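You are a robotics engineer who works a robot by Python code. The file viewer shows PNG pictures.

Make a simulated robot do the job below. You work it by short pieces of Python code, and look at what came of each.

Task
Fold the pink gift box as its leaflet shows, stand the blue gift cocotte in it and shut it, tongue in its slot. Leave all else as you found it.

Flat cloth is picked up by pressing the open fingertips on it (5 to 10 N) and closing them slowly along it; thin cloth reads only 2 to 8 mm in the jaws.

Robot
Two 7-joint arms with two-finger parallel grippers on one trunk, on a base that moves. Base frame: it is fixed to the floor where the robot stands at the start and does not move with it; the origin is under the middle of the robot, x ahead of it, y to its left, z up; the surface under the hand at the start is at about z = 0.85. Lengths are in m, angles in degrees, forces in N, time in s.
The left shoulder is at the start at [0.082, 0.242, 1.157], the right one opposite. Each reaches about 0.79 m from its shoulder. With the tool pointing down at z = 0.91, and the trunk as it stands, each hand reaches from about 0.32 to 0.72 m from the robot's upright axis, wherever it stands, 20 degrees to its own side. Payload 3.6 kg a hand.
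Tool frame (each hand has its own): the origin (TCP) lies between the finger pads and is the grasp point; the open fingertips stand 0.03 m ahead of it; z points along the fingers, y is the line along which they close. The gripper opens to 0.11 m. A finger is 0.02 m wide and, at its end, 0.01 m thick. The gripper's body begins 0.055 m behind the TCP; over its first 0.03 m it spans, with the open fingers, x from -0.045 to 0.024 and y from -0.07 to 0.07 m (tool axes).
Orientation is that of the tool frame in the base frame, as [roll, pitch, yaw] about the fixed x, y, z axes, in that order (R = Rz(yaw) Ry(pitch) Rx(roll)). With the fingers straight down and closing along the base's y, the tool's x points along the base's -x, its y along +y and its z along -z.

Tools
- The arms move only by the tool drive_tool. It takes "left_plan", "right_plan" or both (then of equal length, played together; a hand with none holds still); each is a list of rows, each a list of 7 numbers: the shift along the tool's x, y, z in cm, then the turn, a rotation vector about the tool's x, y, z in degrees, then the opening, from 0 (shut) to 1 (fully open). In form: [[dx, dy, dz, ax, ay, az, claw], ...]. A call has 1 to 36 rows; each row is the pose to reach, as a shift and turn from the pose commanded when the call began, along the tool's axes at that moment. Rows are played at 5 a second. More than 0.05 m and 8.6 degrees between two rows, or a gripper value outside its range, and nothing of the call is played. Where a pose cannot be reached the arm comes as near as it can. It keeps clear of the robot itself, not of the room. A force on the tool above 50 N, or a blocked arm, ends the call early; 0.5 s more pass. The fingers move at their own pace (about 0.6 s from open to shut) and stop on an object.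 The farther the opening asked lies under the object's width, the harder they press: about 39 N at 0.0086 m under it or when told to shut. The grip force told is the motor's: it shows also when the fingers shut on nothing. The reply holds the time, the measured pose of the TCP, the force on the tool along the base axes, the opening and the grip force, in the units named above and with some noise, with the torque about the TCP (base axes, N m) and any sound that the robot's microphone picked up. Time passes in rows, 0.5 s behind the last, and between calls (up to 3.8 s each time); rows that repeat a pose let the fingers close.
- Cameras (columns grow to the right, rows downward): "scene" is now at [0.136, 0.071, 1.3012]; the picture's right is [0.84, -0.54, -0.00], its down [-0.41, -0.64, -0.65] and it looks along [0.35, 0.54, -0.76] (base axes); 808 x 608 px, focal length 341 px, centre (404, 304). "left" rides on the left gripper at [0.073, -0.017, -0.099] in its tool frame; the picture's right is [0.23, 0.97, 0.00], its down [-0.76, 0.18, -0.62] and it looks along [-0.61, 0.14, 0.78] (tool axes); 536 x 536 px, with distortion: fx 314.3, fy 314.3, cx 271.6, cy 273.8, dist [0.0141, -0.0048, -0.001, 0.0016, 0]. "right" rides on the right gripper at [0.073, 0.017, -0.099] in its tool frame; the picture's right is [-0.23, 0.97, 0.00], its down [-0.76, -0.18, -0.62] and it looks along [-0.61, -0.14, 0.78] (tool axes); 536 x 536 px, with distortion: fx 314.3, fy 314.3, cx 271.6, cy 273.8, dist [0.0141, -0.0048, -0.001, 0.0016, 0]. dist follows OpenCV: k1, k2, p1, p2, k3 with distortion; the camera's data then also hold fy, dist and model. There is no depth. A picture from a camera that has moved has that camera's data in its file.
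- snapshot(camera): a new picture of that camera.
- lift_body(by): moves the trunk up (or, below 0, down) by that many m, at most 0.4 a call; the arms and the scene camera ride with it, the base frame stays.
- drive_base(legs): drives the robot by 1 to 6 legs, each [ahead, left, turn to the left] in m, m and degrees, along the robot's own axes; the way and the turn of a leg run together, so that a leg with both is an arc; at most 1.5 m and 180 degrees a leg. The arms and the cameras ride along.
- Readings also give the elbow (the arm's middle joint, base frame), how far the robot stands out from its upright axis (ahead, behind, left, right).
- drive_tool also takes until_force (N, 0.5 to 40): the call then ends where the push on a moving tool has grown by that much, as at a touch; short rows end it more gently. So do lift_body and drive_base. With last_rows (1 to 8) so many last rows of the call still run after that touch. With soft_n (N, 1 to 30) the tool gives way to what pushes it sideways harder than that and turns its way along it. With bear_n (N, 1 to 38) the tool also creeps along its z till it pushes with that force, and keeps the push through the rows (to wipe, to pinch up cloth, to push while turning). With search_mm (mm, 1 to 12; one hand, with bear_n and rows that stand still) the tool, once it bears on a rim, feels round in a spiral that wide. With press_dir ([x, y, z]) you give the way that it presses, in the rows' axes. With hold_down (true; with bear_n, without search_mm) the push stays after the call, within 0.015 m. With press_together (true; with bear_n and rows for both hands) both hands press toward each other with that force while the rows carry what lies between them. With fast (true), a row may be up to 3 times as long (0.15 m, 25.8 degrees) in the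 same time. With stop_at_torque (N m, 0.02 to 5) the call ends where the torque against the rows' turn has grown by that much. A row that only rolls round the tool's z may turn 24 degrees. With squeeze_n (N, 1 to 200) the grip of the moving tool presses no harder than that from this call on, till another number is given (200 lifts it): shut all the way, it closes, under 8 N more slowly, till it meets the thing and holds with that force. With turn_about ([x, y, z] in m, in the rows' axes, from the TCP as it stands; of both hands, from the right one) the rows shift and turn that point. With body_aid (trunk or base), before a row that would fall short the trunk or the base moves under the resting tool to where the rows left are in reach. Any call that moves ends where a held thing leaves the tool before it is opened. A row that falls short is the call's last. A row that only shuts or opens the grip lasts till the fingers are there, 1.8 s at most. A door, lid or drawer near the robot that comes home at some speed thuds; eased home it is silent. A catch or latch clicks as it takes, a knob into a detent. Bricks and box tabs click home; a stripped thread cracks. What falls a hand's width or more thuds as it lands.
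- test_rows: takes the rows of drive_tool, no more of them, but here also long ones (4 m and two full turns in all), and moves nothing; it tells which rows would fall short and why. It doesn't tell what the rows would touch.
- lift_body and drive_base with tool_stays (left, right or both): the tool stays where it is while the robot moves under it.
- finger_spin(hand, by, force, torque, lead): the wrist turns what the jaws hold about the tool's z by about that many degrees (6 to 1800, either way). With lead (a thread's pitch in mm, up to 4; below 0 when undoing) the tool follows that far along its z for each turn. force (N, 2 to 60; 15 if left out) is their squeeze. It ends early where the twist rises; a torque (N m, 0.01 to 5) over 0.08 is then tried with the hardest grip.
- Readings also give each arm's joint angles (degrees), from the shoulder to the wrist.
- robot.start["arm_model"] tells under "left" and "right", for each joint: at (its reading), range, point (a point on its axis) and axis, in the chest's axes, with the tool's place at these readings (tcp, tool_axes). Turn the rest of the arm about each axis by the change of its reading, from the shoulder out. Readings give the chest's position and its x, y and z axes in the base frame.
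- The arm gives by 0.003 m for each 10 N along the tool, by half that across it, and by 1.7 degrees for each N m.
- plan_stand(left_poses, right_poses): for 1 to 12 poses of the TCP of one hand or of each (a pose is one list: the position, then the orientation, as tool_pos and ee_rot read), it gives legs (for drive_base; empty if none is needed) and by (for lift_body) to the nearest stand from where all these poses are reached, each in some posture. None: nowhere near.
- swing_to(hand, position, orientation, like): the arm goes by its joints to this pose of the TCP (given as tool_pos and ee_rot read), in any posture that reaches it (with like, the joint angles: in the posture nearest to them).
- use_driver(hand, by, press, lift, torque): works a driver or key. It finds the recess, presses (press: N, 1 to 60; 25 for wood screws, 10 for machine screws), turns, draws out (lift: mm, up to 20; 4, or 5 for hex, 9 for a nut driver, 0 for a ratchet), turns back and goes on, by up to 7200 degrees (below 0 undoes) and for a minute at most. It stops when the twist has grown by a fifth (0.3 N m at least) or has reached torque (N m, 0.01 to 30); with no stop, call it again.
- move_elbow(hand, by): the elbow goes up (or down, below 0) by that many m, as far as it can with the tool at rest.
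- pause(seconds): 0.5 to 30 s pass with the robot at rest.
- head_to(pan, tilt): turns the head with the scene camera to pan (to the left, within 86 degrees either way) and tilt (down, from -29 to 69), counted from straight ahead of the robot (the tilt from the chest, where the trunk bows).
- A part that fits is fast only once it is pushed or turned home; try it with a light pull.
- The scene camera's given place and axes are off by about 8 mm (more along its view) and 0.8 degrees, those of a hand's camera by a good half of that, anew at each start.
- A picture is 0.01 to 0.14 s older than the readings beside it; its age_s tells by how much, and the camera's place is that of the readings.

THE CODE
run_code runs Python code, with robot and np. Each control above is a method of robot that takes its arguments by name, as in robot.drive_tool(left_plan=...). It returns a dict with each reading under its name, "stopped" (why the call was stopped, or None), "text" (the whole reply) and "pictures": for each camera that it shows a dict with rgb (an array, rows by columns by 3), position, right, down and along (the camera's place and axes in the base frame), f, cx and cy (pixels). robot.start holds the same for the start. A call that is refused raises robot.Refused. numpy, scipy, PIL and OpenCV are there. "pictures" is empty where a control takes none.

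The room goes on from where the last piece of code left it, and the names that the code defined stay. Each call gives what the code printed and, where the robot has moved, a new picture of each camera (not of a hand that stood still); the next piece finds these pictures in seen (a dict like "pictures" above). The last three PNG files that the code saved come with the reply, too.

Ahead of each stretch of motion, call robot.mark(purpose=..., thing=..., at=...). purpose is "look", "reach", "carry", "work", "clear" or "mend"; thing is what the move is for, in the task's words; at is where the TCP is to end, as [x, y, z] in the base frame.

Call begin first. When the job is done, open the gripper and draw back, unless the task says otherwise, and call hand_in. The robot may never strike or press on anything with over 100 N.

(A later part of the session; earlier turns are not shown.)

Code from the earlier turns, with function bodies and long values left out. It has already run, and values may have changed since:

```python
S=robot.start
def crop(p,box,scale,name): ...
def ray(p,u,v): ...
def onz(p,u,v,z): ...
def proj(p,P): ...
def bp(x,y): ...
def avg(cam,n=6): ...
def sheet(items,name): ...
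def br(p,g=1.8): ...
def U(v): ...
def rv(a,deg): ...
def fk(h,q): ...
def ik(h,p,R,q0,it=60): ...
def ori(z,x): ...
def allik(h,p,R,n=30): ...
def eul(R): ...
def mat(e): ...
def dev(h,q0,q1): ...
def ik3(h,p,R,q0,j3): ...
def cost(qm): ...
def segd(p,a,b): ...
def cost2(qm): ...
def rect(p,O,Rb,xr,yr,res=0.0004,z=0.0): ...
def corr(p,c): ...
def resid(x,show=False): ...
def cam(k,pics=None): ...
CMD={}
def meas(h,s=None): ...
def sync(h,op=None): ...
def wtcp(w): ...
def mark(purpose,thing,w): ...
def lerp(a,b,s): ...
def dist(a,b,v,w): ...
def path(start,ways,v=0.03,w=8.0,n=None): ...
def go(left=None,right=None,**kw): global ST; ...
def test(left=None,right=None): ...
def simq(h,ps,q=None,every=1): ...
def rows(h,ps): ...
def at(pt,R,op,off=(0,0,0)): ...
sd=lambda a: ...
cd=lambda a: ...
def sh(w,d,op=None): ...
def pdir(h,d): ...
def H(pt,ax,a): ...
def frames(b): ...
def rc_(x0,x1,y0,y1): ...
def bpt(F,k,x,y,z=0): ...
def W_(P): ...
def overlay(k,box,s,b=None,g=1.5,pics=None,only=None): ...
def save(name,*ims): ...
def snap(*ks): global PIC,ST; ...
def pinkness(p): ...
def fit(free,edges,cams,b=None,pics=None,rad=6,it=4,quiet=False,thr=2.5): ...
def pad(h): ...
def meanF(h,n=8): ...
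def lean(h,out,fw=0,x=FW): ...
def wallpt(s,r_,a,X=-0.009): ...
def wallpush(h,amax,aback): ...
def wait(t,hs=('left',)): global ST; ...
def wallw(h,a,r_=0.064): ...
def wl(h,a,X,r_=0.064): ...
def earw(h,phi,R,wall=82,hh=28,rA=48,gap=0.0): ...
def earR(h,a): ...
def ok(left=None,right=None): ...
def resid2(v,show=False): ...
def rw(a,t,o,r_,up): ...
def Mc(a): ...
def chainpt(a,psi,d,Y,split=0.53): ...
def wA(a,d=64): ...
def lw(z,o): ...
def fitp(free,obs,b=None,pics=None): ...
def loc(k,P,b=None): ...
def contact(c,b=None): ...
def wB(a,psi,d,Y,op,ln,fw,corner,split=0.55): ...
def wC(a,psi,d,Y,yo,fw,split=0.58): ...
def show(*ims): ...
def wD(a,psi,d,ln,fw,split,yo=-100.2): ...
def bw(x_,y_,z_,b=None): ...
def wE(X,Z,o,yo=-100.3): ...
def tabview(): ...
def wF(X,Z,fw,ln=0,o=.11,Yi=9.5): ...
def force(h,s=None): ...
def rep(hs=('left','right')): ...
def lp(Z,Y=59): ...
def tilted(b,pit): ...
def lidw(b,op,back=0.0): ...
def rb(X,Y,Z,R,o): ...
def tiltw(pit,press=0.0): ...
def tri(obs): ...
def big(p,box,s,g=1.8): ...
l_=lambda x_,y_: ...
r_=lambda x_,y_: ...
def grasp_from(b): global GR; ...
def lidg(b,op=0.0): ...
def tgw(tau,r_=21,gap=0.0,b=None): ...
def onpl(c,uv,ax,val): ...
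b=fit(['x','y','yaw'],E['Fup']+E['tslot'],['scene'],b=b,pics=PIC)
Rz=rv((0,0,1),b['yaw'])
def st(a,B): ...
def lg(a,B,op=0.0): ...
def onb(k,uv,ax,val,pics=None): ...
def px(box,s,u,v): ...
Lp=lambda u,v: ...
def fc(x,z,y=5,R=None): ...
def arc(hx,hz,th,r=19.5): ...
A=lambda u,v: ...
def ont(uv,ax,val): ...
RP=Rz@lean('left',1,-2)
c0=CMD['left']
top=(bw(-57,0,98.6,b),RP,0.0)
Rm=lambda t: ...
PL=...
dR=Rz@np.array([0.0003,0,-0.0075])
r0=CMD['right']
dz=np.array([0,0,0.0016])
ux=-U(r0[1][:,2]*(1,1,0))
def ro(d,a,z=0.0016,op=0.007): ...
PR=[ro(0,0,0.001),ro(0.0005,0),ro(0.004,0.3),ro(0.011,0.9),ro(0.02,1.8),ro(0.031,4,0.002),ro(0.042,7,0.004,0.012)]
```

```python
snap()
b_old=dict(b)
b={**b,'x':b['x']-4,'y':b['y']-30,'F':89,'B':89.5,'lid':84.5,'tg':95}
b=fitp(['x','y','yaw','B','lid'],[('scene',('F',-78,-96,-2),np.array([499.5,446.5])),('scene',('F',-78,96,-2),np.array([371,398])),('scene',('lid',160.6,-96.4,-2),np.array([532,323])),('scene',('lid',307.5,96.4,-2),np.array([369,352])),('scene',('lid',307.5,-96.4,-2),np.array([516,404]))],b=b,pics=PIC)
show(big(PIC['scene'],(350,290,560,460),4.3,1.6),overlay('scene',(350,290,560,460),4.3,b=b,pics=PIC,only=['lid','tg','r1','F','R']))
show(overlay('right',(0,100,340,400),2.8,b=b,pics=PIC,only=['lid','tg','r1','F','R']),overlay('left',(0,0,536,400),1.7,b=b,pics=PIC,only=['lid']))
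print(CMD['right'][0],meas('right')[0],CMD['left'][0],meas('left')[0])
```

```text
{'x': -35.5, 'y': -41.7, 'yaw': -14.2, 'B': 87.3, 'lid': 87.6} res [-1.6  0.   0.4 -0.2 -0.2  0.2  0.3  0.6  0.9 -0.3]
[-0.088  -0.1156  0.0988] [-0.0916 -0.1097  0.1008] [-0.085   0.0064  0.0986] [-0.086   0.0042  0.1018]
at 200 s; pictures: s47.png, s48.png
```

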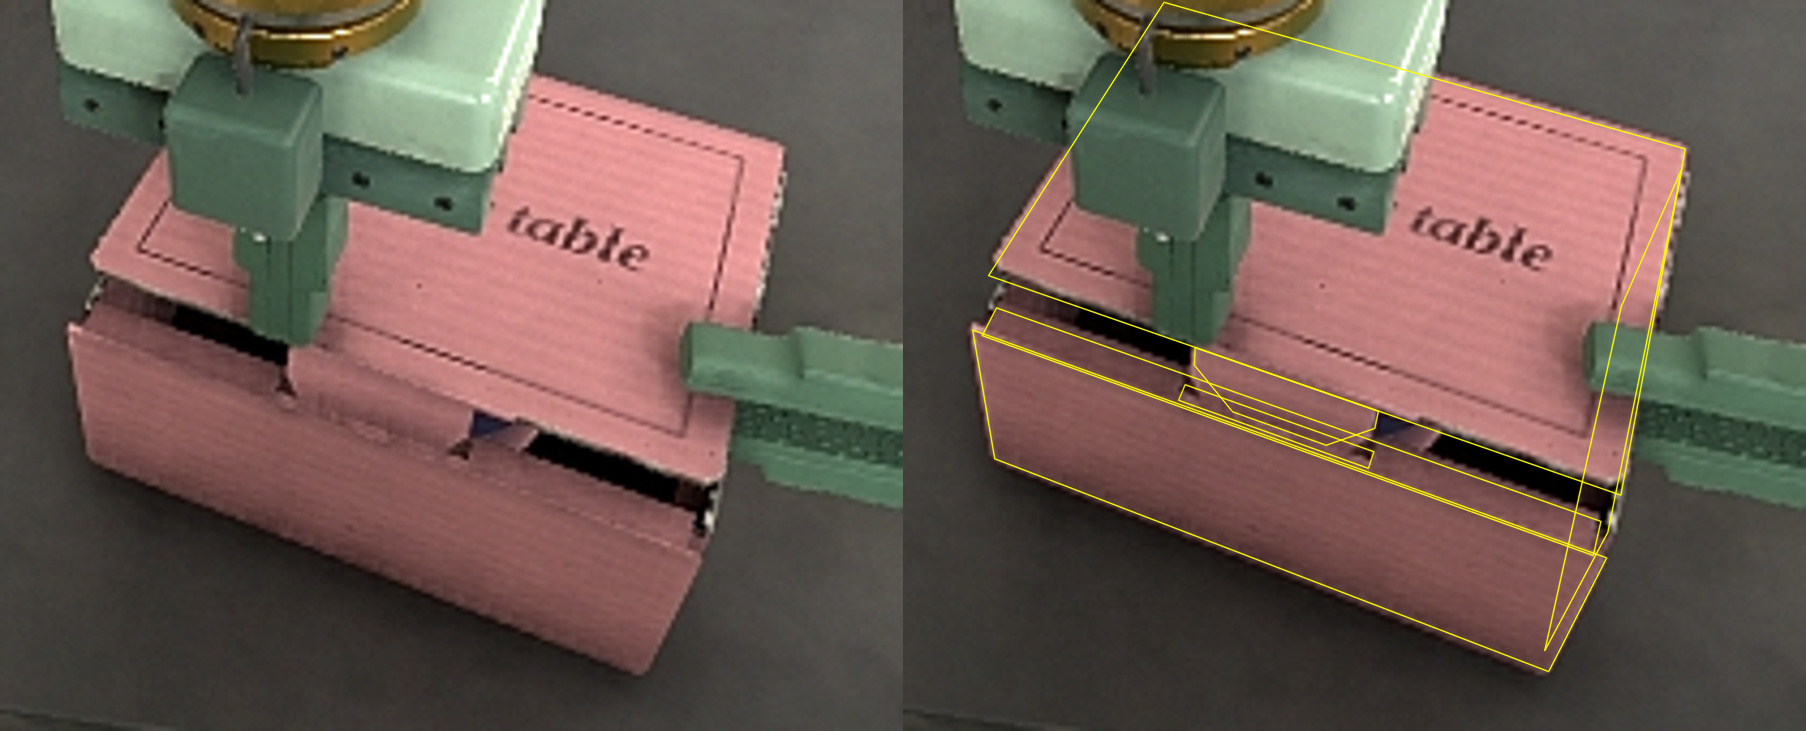

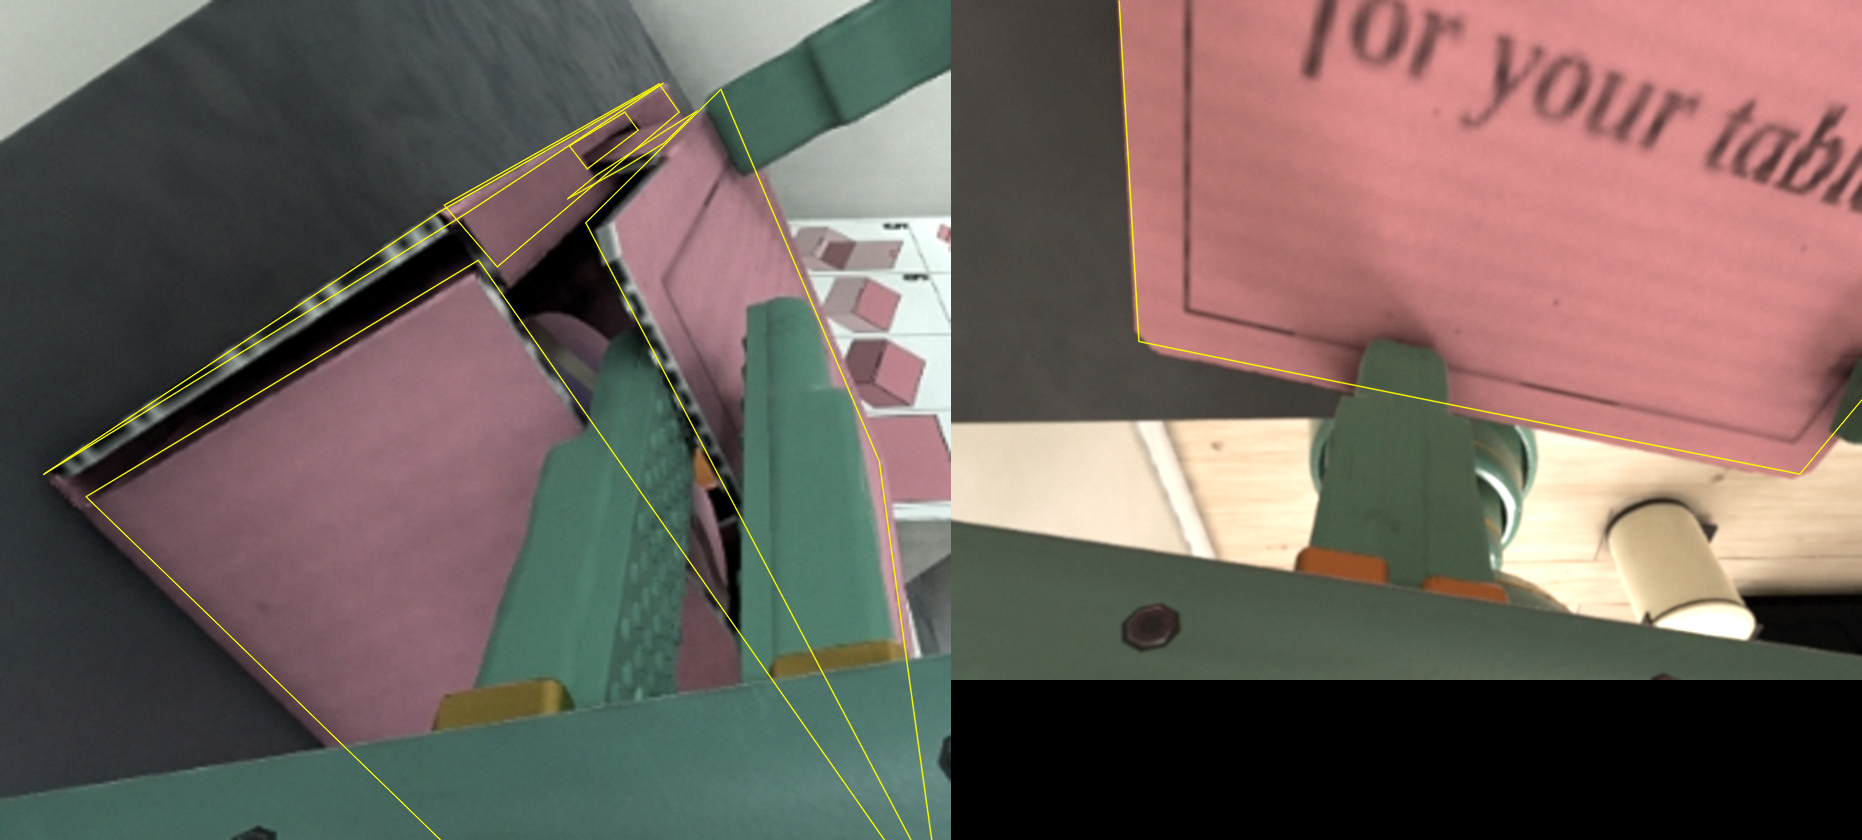

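```python
Rz=rv((0,0,1),b['yaw'])
A=lambda u,v: px((120,70),4.5,u,v)
for n,uv,y in [('slot near front',A(396,385),-29.5),('slot near back',A(420,422),-29.5),('slot far front',A(483,329),29.5),
               ('root near out',A(522,378),-28.5),('tongue at slot out',A(412,398),-28.5),
               ('lid corner top',A(444,490),-96.4),('lid corner bot',A(418,505),-96.4),('lid edge bot',A(485,668),-96.4),
               ('finger back corner',A(655,418),25),('finger front corner',A(594,297),25),('side wall top',A(398,818),-99)]:
    print(n,onb('right',uv,1,y))
p,R_,o=meas('right'); print(loc('base',p,b).round(1),(Rz.T@R_).round(3),loc('base',meas('left')[0],b).round(1))
piv=np.array([0,-0.011,-0.019]); C=p+R_@piv+np.array([0.0013,-0.0003,0.0003]); print(loc('base',C,b).round(1))
Rc=CMD['right'][1]
def Rr(pit,tilt):
    zh=U(Rc[:,2]*(1,1,0)); z=zh*cd(pit)-np.array([0,0,1])*sd(pit)
    xb=Rz@np.array([-cd(tilt),0,sd(tilt)]); return ori(z,xb)
for pit in (8,12,16):
    R1=Rr(pit,4); e=at(C+(0,0,-0.0013),R1,0.012,piv); s0=at(C,Rc,0.012,piv)
    P=[s0]+[at(C+(0,0,-0.0013*t),lerp(s0,e,t)[1],0.012,piv) for t in np.linspace(.2,1,5)]
    P2=P+[sh(e,-R1[:,2]*d) for d in (0.005,0.012,0.02,0.03,0.045)]
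    print(pit,ok(right=P2)); simq('right',P2,every=5)
```

```text
slot near front [-74.9 -29.5  83.5]
slot near back [-69.7 -29.5  83.6]
slot far front [-74.4  29.5  83.8]
root near out [-67.8 -28.5  97.7]
tongue at slot out [-72.6 -28.5  84.1]
lid corner top [-66.8 -96.4 101.7]
lid corner bot [-66.8 -96.4  99.1]
lid edge bot [-52.2 -96.4  96.3]
finger back corner [-49.6  25.  102.2]
finger front corner [-69.9  25.  102.7]
side wall top [-44.5 -99.   82.2]
[-37.7 -79.7 100.8] [[-0.944  0.284 -0.165]
 [-0.166  0.023  0.986]
 [ 0.284  0.958  0.025]] [-60.2  32.1 101.8]
[-36.3 -98.7  90.1]
8 True
0 [ -90. -110.  101.] [  13.   34.  -13.  112.  -81.   74. -169.] el [-0.38 -0.43  0.05] 
5 [ -92. -108.   97.] [  16.   38.  -15.  117.  -89.   72. -169.] el [-0.36 -0.45  0.06] 
8 [ -94. -128.  100.] [  14.   41.  -13.  117.  -86.   73. -171.] el [-0.37 -0.46  0.07] ERR 0.003
9 [ -95. -138.  101.] [  13.   41.  -10.  116.  -86.   75. -171.] el [-0.38 -0.46  0.07] ERR 0.007
10 [ -96. -153.  103.] [  12.   41.   -7.  116.  -86.   79. -171.] el [-0.38 -0.46  0.07] ERR 0.013
12 True
0 [ -90. -110.  101.] [  13.   34.  -13.  112.  -81.   74. -169.] el [-0.38 -0.43  0.05] 
5 [ -92. -108.   96.] [  18.   42.  -18.  119.  -91.   70. -164.] el [-0.36 -0.46  0.07] 
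10 [ -96. -152.  105.] [  15.   47.  -12.  118.  -84.   74. -170.] el [-0.37 -0.48  0.09] 
16 True
0 [ -90. -110.  101.] [  13.   34.  -13.  112.  -81.   74. -169.] el [-0.38 -0.43  0.05] 
5 [ -92. -107.   94.] [  21.   44.  -21.  120.  -93.   68. -159.] el [-0.35 -0.47  0.09] 
10 [ -96. -150.  106.] [  18.   51.  -15.  120.  -84.   70. -165.] el [-0.36 -0.5   0.11]
at 200 s; pictures: scene
```

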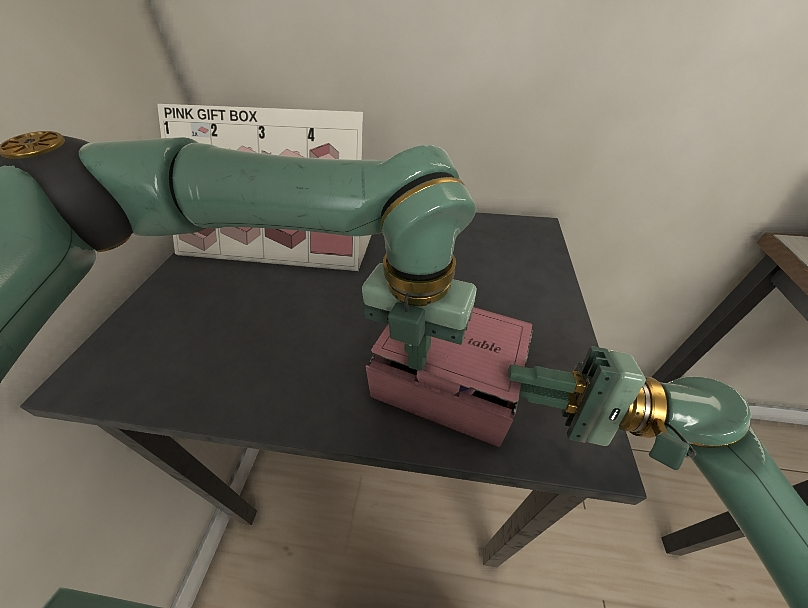

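```python
R1=Rr(14,4); e=at(C+(0,0,-0.0013),R1,0.012,piv); s0=at(C,Rc,0.012,piv)
P=[s0]+[at(C+(0,0,-0.0013*t),lerp(s0,e,t)[1],0.012,piv) for t in np.linspace(.2,1,5)]
mark('mend','lid of the pink gift box',P[-1])
if ok(right=P): go(right=P)
snap()
show(big(PIC['right'],(100,70,330,370),3.6,1.9),big(PIC['scene'],(350,290,580,460),4,1.6))
```

```text
t 202.3 stopped: None []
   left tip [-86.2   4.9 100.1] z [-0.04 -0.01 -1.  ] op 0.0 F [-1.6 -2.8  6.7] M [-0.09  0.05  0.05] q [ 104   18  -93  106 -117  106   41]
   right tip [ -92.7 -106.6   96.3] z [ 0.08  0.97 -0.25] op 0.0115 F [-1.  -0.4 -0.3] M [-0.01 -0.01  0.01] q [  20   43  -19  120  -92   69 -160]
at 202 s; pictures: scene, right, s49.png
```

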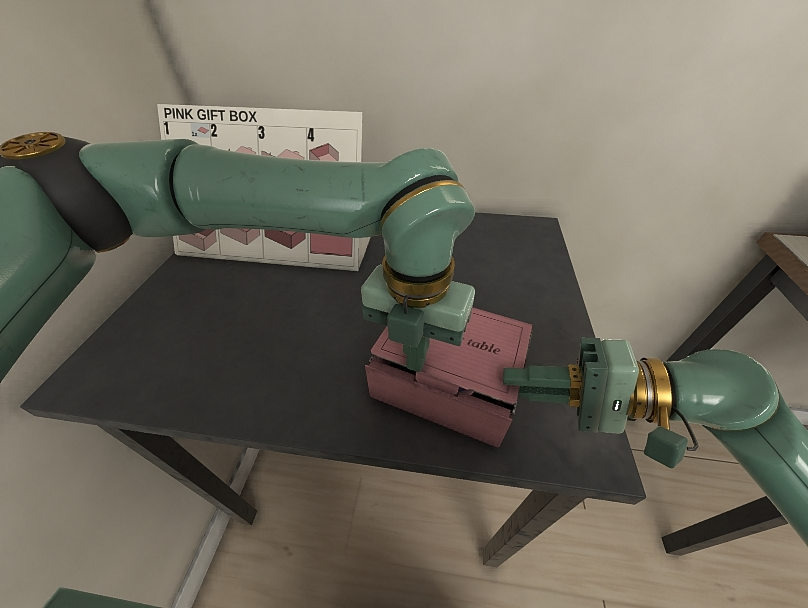

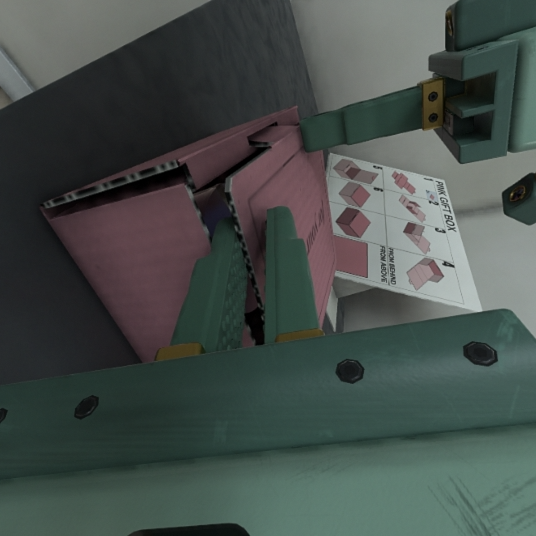

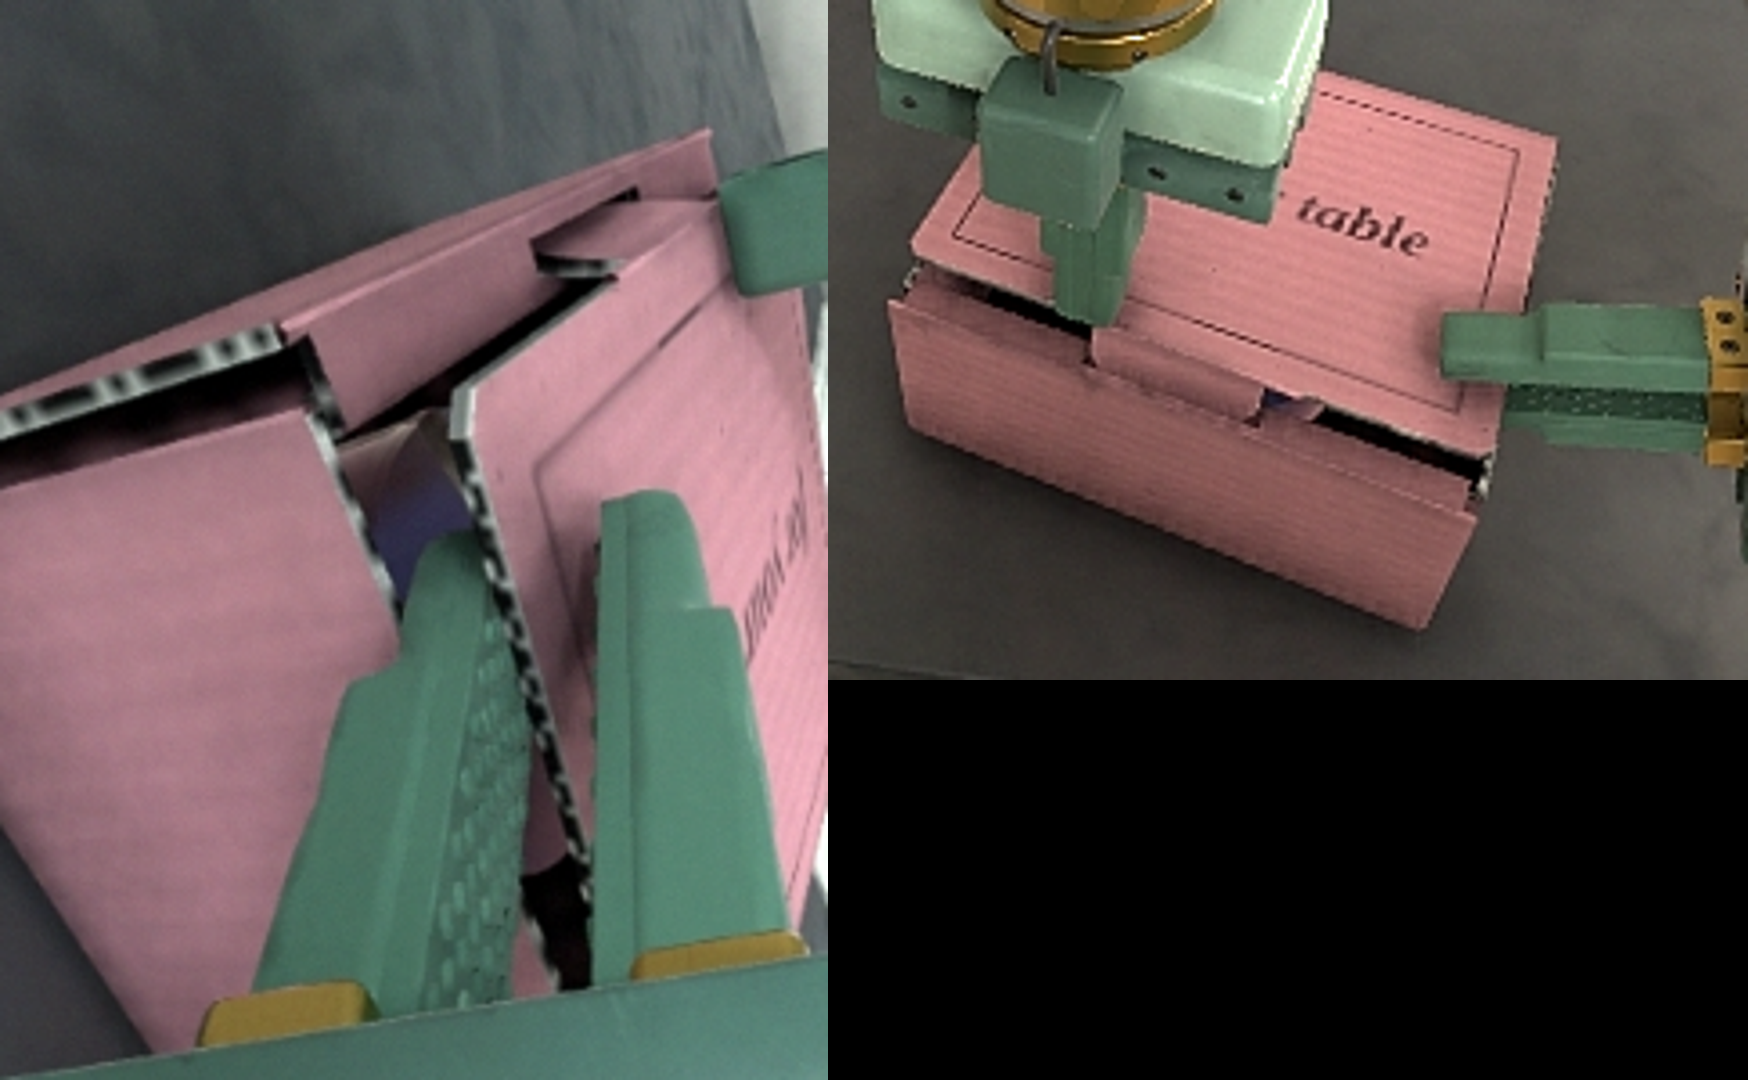

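```python
A=lambda u,v: px((100,70),3.6,u,v)
for n,uv,y in [('slot near front',A(528,241),-29.5),('slot near back',A(540,271),-29.5),('slot far front',A(636,185),29.5),
               ('root near out',A(614,260),-28.5),('tongue at slot out',A(536,254),-28.5),
               ('lid corner top',A(472,379),-96.4),('lid corner bot',A(452,387),-96.4),('lid edge bot',A(478,560),-96.4),('lid edge top',A(499,555),-96.4),('lid edge top2',A(590,880),-96.4),
               ('finger back corner',A(742,294),25),('finger front corner',A(717,187),25),('side wall top',A(397,600),-97),('side wall top0',A(306,410),-99)]:
    print(n,onb('right',uv,1,y))
p,R_,o=meas('right')
for v in [(9,-5.75,-17),(-9,-5.75,-21),(8,-15.75,-21),(-8,-15.75,-25)]: print(v,loc('base',p+R_@np.array(v)/1000,b).round(1))
print(loc('base',meas('left')[0],b).round(1),loc('base',CMD['left'][0],b).round(1))
show(big(PIC['right'],(180,170,280,290),8,2.2))
```

```text
slot near front [-75.9 -29.5  83.1]
slot near back [-71.4 -29.5  83.5]
slot far front [-75.3  29.5  83.4]
root near out [-69.8 -28.5  95. ]
tongue at slot out [-73.7 -28.5  83.3]
lid corner top [-70.2 -96.4 100.7]
lid corner bot [-69.9 -96.4  98.2]
lid edge bot [-51.5 -96.4  93.8]
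lid edge top [-51.6 -96.4  96.5]
lid edge top2 [ -6.2 -96.4  92.2]
finger back corner [-51.7  25.   99.6]
finger front corner [-71.1  25.   99.7]
side wall top [-48.8 -97.   82.2]
side wall top0 [-71.9 -99.   82.5]
(9, -5.75, -17) [-46.1 -95.9  96. ]
(-9, -5.75, -21) [-27.7 -97.3  94.9]
(8, -15.75, -21) [ -45.2 -102.2   87.3]
(-8, -15.75, -25) [ -28.8 -103.9   86.4]
[-60.6  32.7 100.1] [-59.8  34.4  98.6]
at 202 s; pictures: s50.png
```

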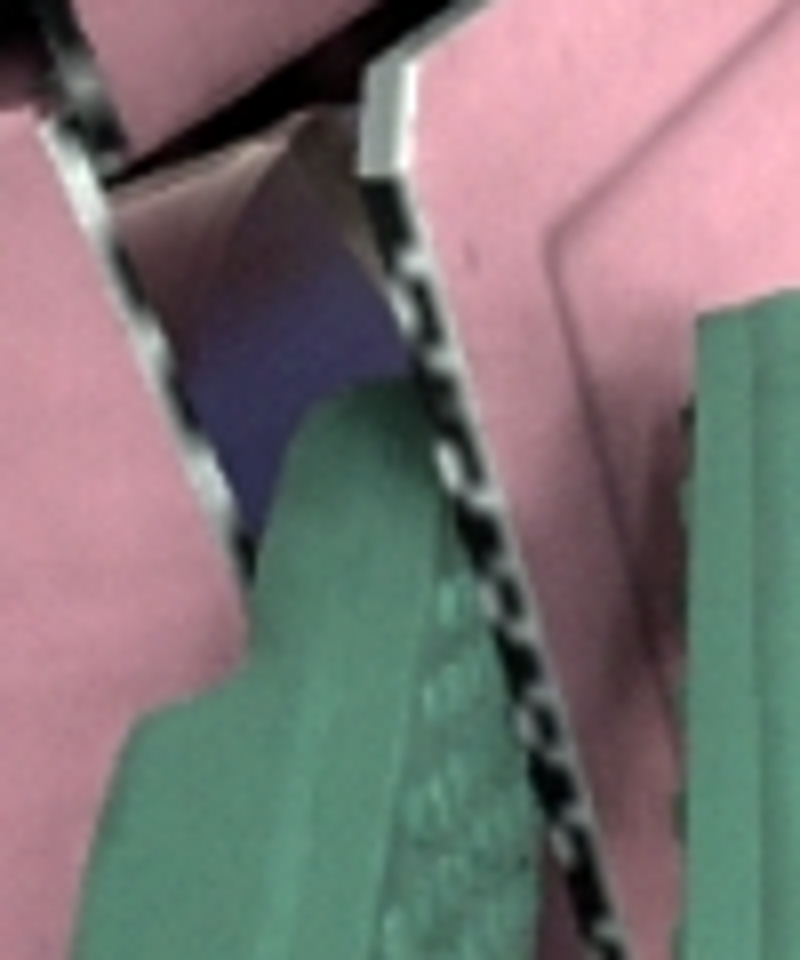

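```python
l0=CMD['left']; r0=CMD['right']; ud=ux*cd(7)+np.array([0,0,sd(7)])
ds=(0,0,0.001,0.004,0.009,0.016,0.024,0.032)
PR=[sh(r0,ud*d) for d in ds]
PL=[sh(l0,(0,0,z/1000)) for z in (1.6,2.4,2.4,2.4,2.4,2.2,1.4,0)]
mark('clear','lid of the pink gift box',PR[-1])
if ok(left=PL,right=PR): go(left=PL,right=PR)
snap()
show(big(PIC['right'],(130,70,360,370),3.6,1.9),big(PIC['scene'],(350,290,580,460),4,1.6))
```

```text
t 204.4 stopped: None []
   left tip [-86.    5.   99.3] z [-0.04 -0.01 -1.  ] op 0.0 F [-0.2 -1.1  3.4] M [-0.02  0.01  0.03] q [ 104   18  -93  106 -117  106   41]
   right tip [ -96.5 -135.9  100.2] z [ 0.08  0.97 -0.24] op 0.0112 F [0.  2.9 1.8] M [ 0.11 -0.02  0.01] q [  16   47  -15  120  -87   71 -165]
at 204 s; pictures: scene, right, s51.png
```

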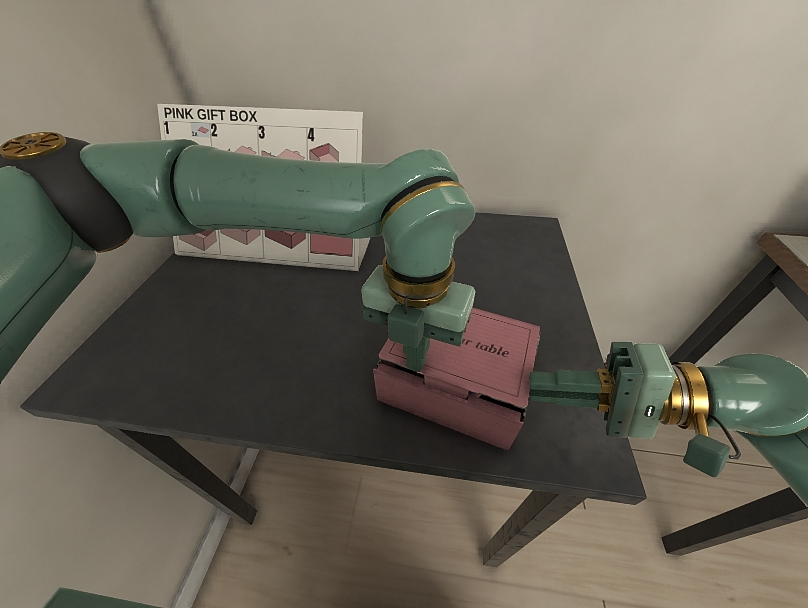

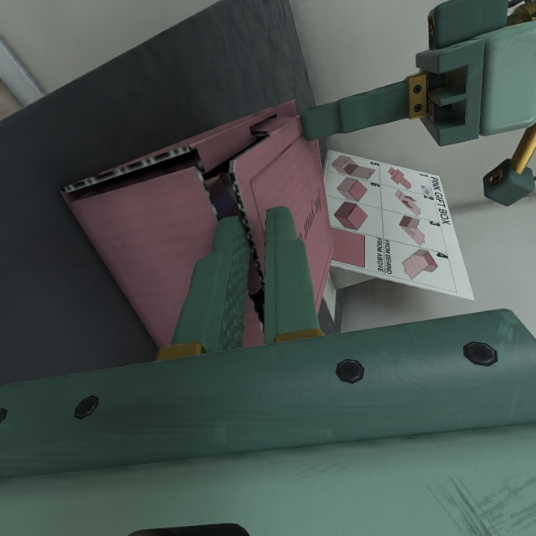

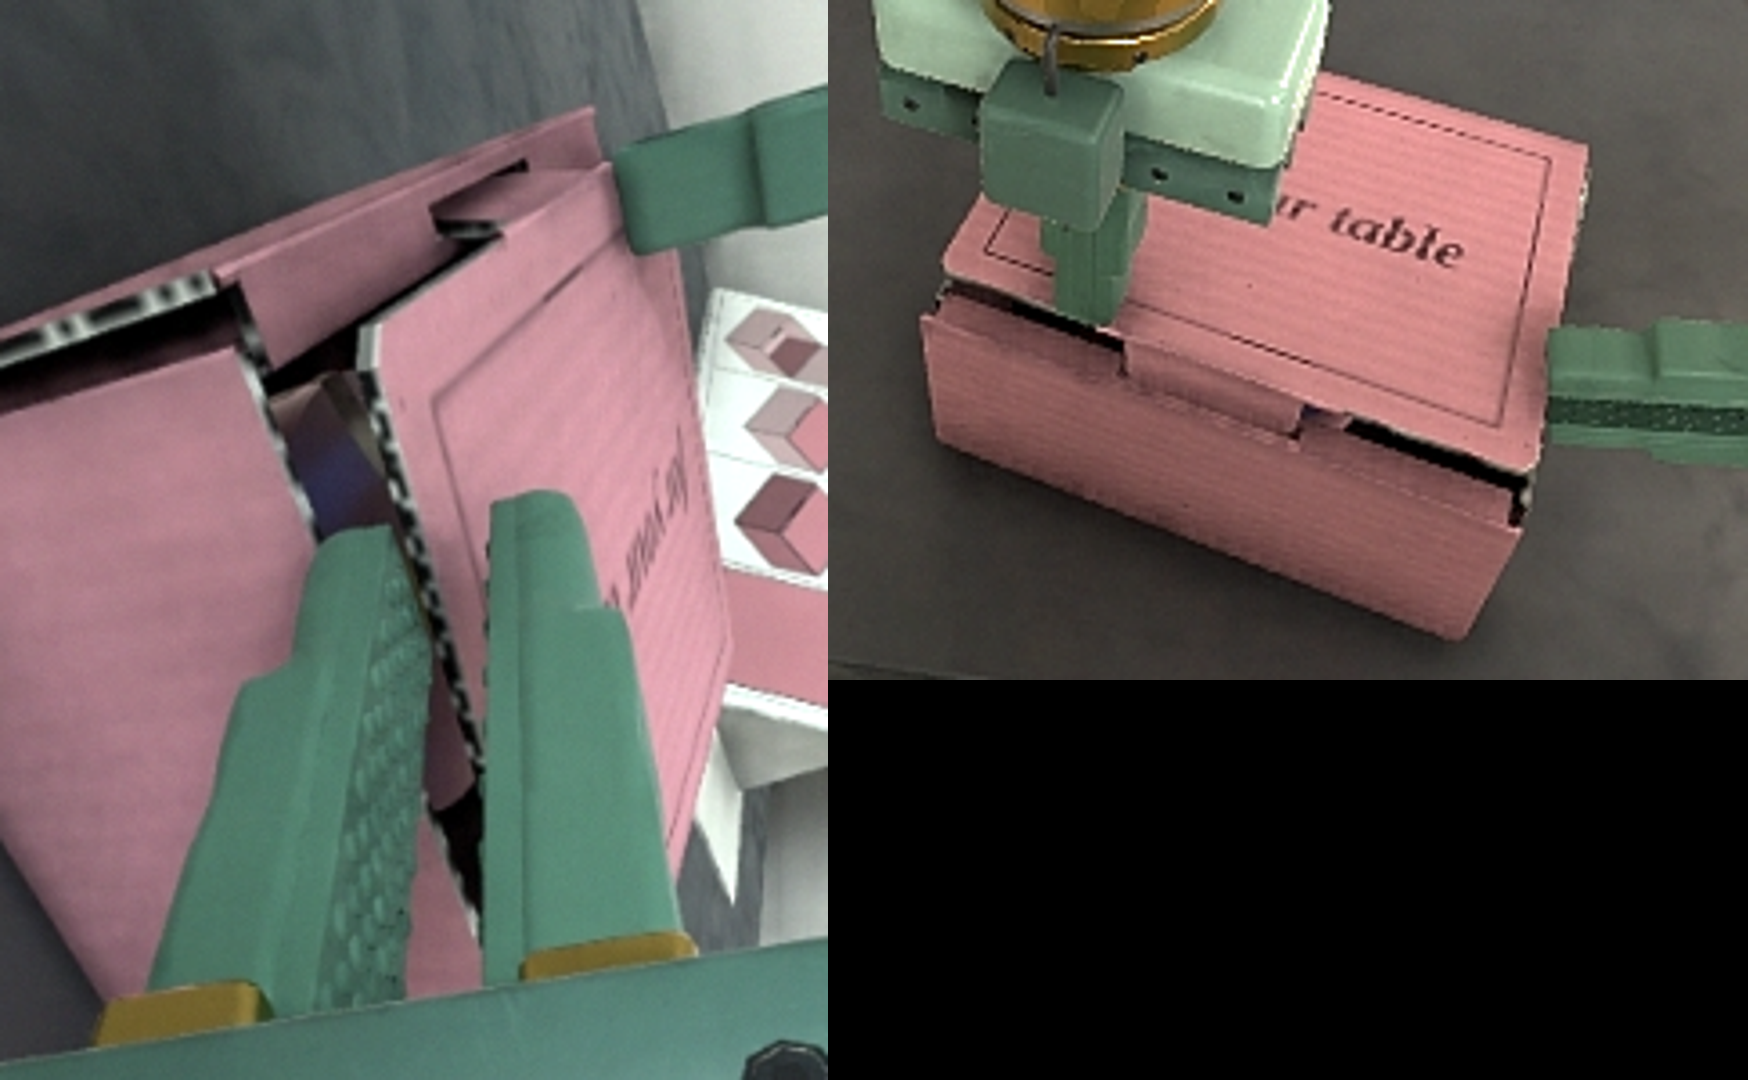

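```python
S=S if isinstance(S,dict) else S
Sx=lambda u,v: np.array(px((350,290),4,u-828,v))
b=fitp(['x','y','yaw','B','lid'],[('scene',('F',-78,-96,-2),Sx(1461,641)),('scene',('F',-78,96,-2),Sx(937,438)),('scene',('lid',160.6,-96.4,-2),Sx(1588,146)),('scene',('F',-160.5,96,-2),Sx(919,319)),('scene',('F',-160.5,-96,-2),Sx(1521,533)),('scene',('lid',307.5,96.4,-2),Sx(939,269)),('scene',('lid',307.5,-96.4,-2),Sx(1536,471))],b=b,pics=PIC)
Rz=rv((0,0,1),b['yaw'])
p,R_,o=meas('right')
for v in [(9,-5.6,0),(-9,-5.6,0),(8,-15.6,0),(-8,-15.6,0)]: print(v,loc('base',p+R_@np.array(v)/1000,b).round(1))
print(loc('base',meas('left')[0],b).round(1),loc('base',CMD['left'][0],b).round(1))
A=lambda u,v: px((130,70),3.6,u,v)
cs,cr=cam('scene',PIC),cam('right',PIC)
for n,a_,c_ in [('front wall top corner',A(208,269),Sx(1521,533)),('lid corner',A(381,322),Sx(1529,469))]:
    t=tri([(cr,a_),(cs,c_)]); print(n,loc('base',t[0]/1000,b).round(1),t[1])
show(big(PIC['scene'],(495,345,575,435),10,1.6),big(PIC['right'],(190,170,290,290),7.5,2.2))
```

```text
{'x': -37.2, 'y': -53.1, 'yaw': -14.1, 'B': 88.4, 'lid': 87.0} res [-1.3 -0.9  1.7  1.   0.  -0.5  2.1  1.2 -1.8  0.2 -0.4 -0.5  0.   0.6]
(9, -5.6, 0) [-46.6 -97.4  95.8]
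(-9, -5.6, 0) [-28.9 -95.1  93.8]
(8, -15.6, 0) [-46.4 -99.9  86.1]
(-8, -15.6, 0) [-30.6 -97.8  84.3]
[-61.5  44.4  99.3] [-60.9  46.   98.6]
front wall top corner [-80.4 -97.9  82.3] [np.float64(0.3), np.float64(0.3)]
lid corner [-69.4 -94.4  99.1] [np.float64(0.4), np.float64(0.4)]
at 204 s; pictures: s52.png
```

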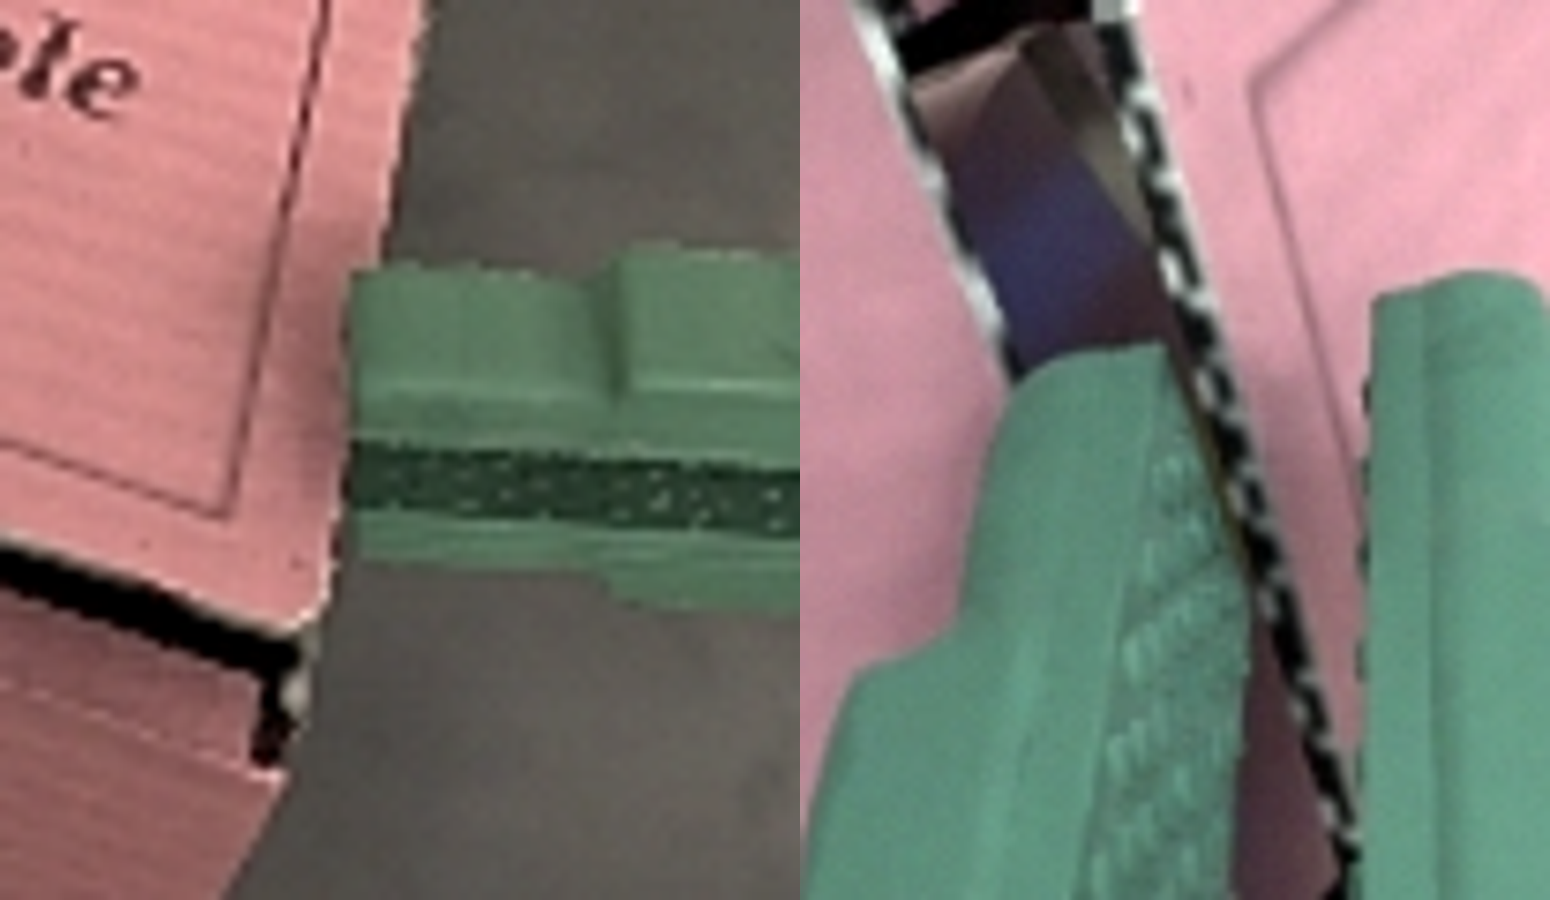

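```python
l0=CMD['left']; r0=CMD['right']
PR=[sh(r0,ux*d/1000+np.array([0,0,z/1000])) for d,z in ((1.5,1.2),(5,2.5),(10,3.5),(15,4),(18,4),(19,4),(19,4),(19,4),(19,4))]
PL=[sh(l0,Rz@np.array([-3.0*t,0,-14.6*t])/1000) for t in (0,0,0.03,0.15,0.35,0.58,0.78,0.92,1)]
mark('work','lid of the pink gift box',PL[-1])
if ok(left=PL,right=PR): go(left=PL,right=PR)
snap()
show(big(PIC['right'],(150,70,380,370),3.6,1.9),big(PIC['scene'],(350,290,580,460),4,1.6))
```

```text
t 206.5 stopped: None [('heard', 'click')]
   left tip [-87.6   5.4  87.3] z [-0.04 -0.01 -1.  ] op 0.0 F [-0.9 -0.5 10.7] M [-0.03 -0.07  0.07] q [ 103   18  -93  107 -119  104   42]
   right tip [ -98.5 -157.9  103.4] z [ 0.08  0.97 -0.25] op 0.0115 F [-0.6  0.4 -0.6] M [ 0.04  0.   -0.01] q [  14   49  -12  119  -84   73 -168]
at 207 s; pictures: scene, right, left, s53.png
```

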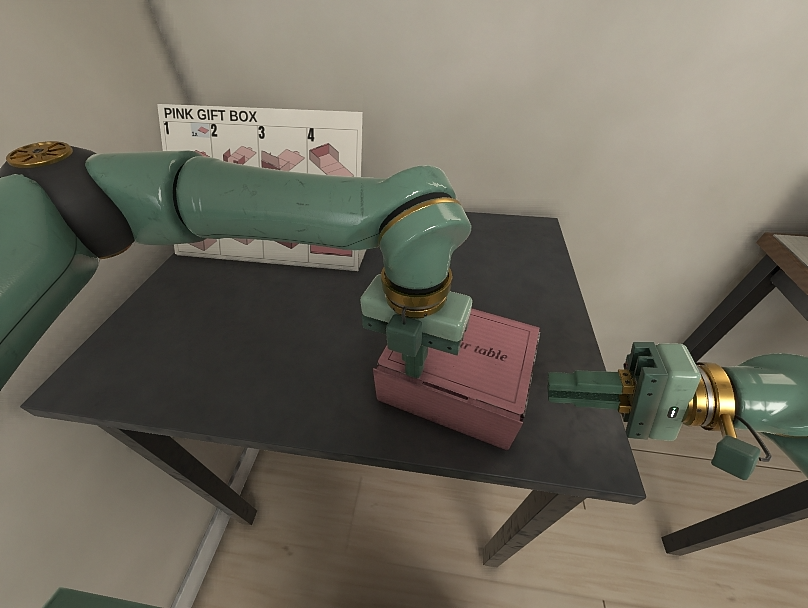

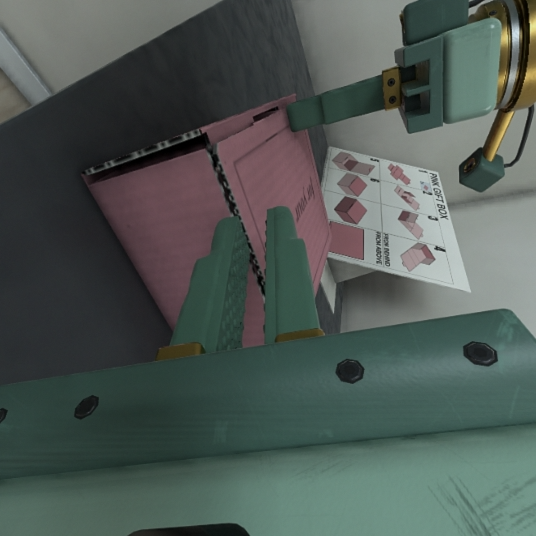

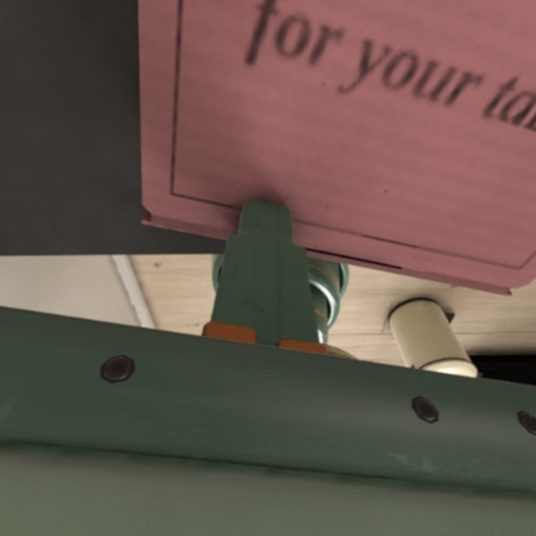

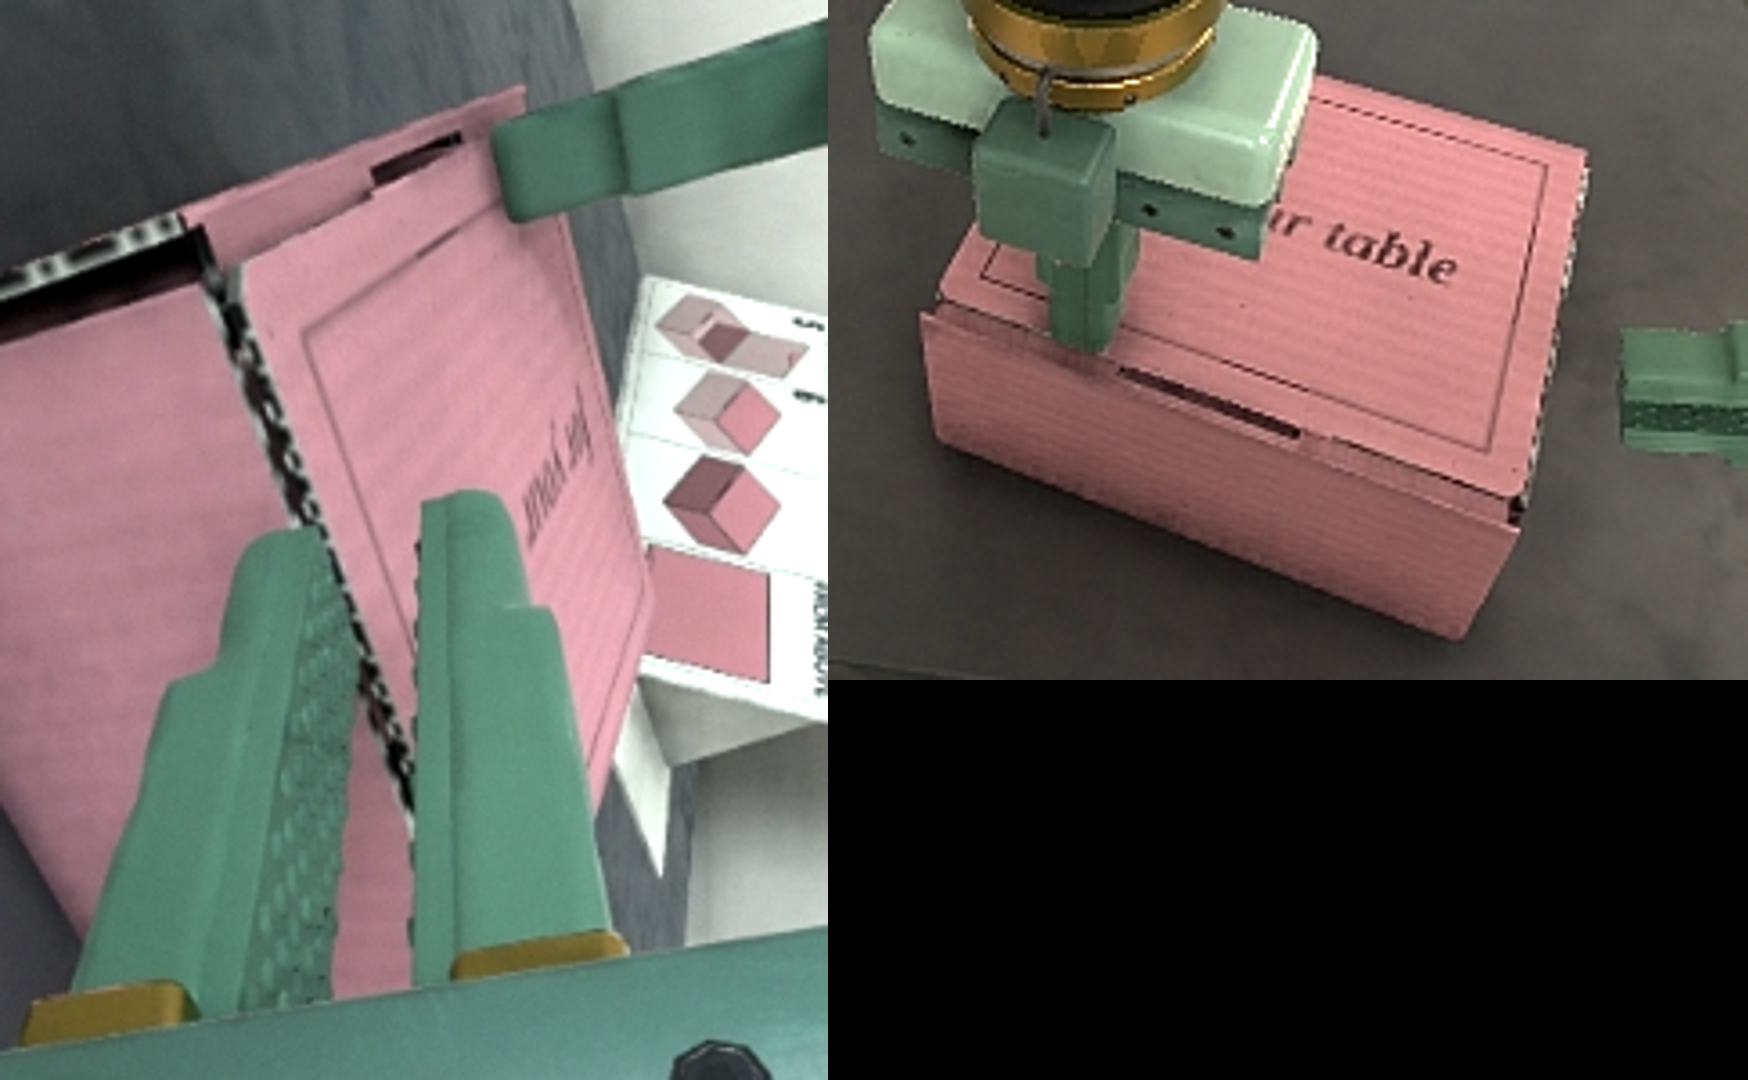

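```python
PIC_pressed=PIC
l0=CMD['left']; r0=CMD['right']
RPu=ori(Rz@np.array([0,cd(32),-sd(32)]),Rz@np.array([-1,0,0.0]))
def pw(y,z=42): return at(bw(10,y,z,b),RPu,0.0115,(0,0.0145,0))
PR=path(r0,[pw(-108)],n=6)
print([loc('base',PR[-1][0]+PR[-1][1]@np.array(v)/1000,b).round() for v in((0,-70,-85),(0,70,-85),(0,-16,0),(73,-10,-129))])
PL=[sh(l0,(0,0,z/1000)) for z in (2,4,6,8,10,12)]
mark('mend','pink gift box',pw(-54))
if ok(left=PL,right=PR): go(left=PL,right=PR)
snap()
show(big(PIC['right'],(100,40,400,370),2.8,1.9),big(PIC['scene'],(350,290,580,460),4,1.6))
```

```text
[array([  10., -225.,   15.]), array([  10., -151.,  134.]), array([  10., -124.,   16.]), array([ -63., -230.,   90.])]
t 208.3 stopped: None []
   left tip [-87.    4.8  95.8] z [-0.04 -0.01 -1.  ] op 0.0 F [-0.2 -0.2 -0.3] M [ 0.   -0.02 -0.03] q [ 104   18  -93  107 -118  105   42]
   right tip [ -57.6 -166.7   29. ] z [ 0.21  0.82 -0.54] op 0.0115 F [ 0.2 -0.1  0. ] M [ 0.02 -0.05 -0.02] q [  21   51  -22  117 -106   68 -157]
at 208 s; pictures: scene, right, left, s54.png
```

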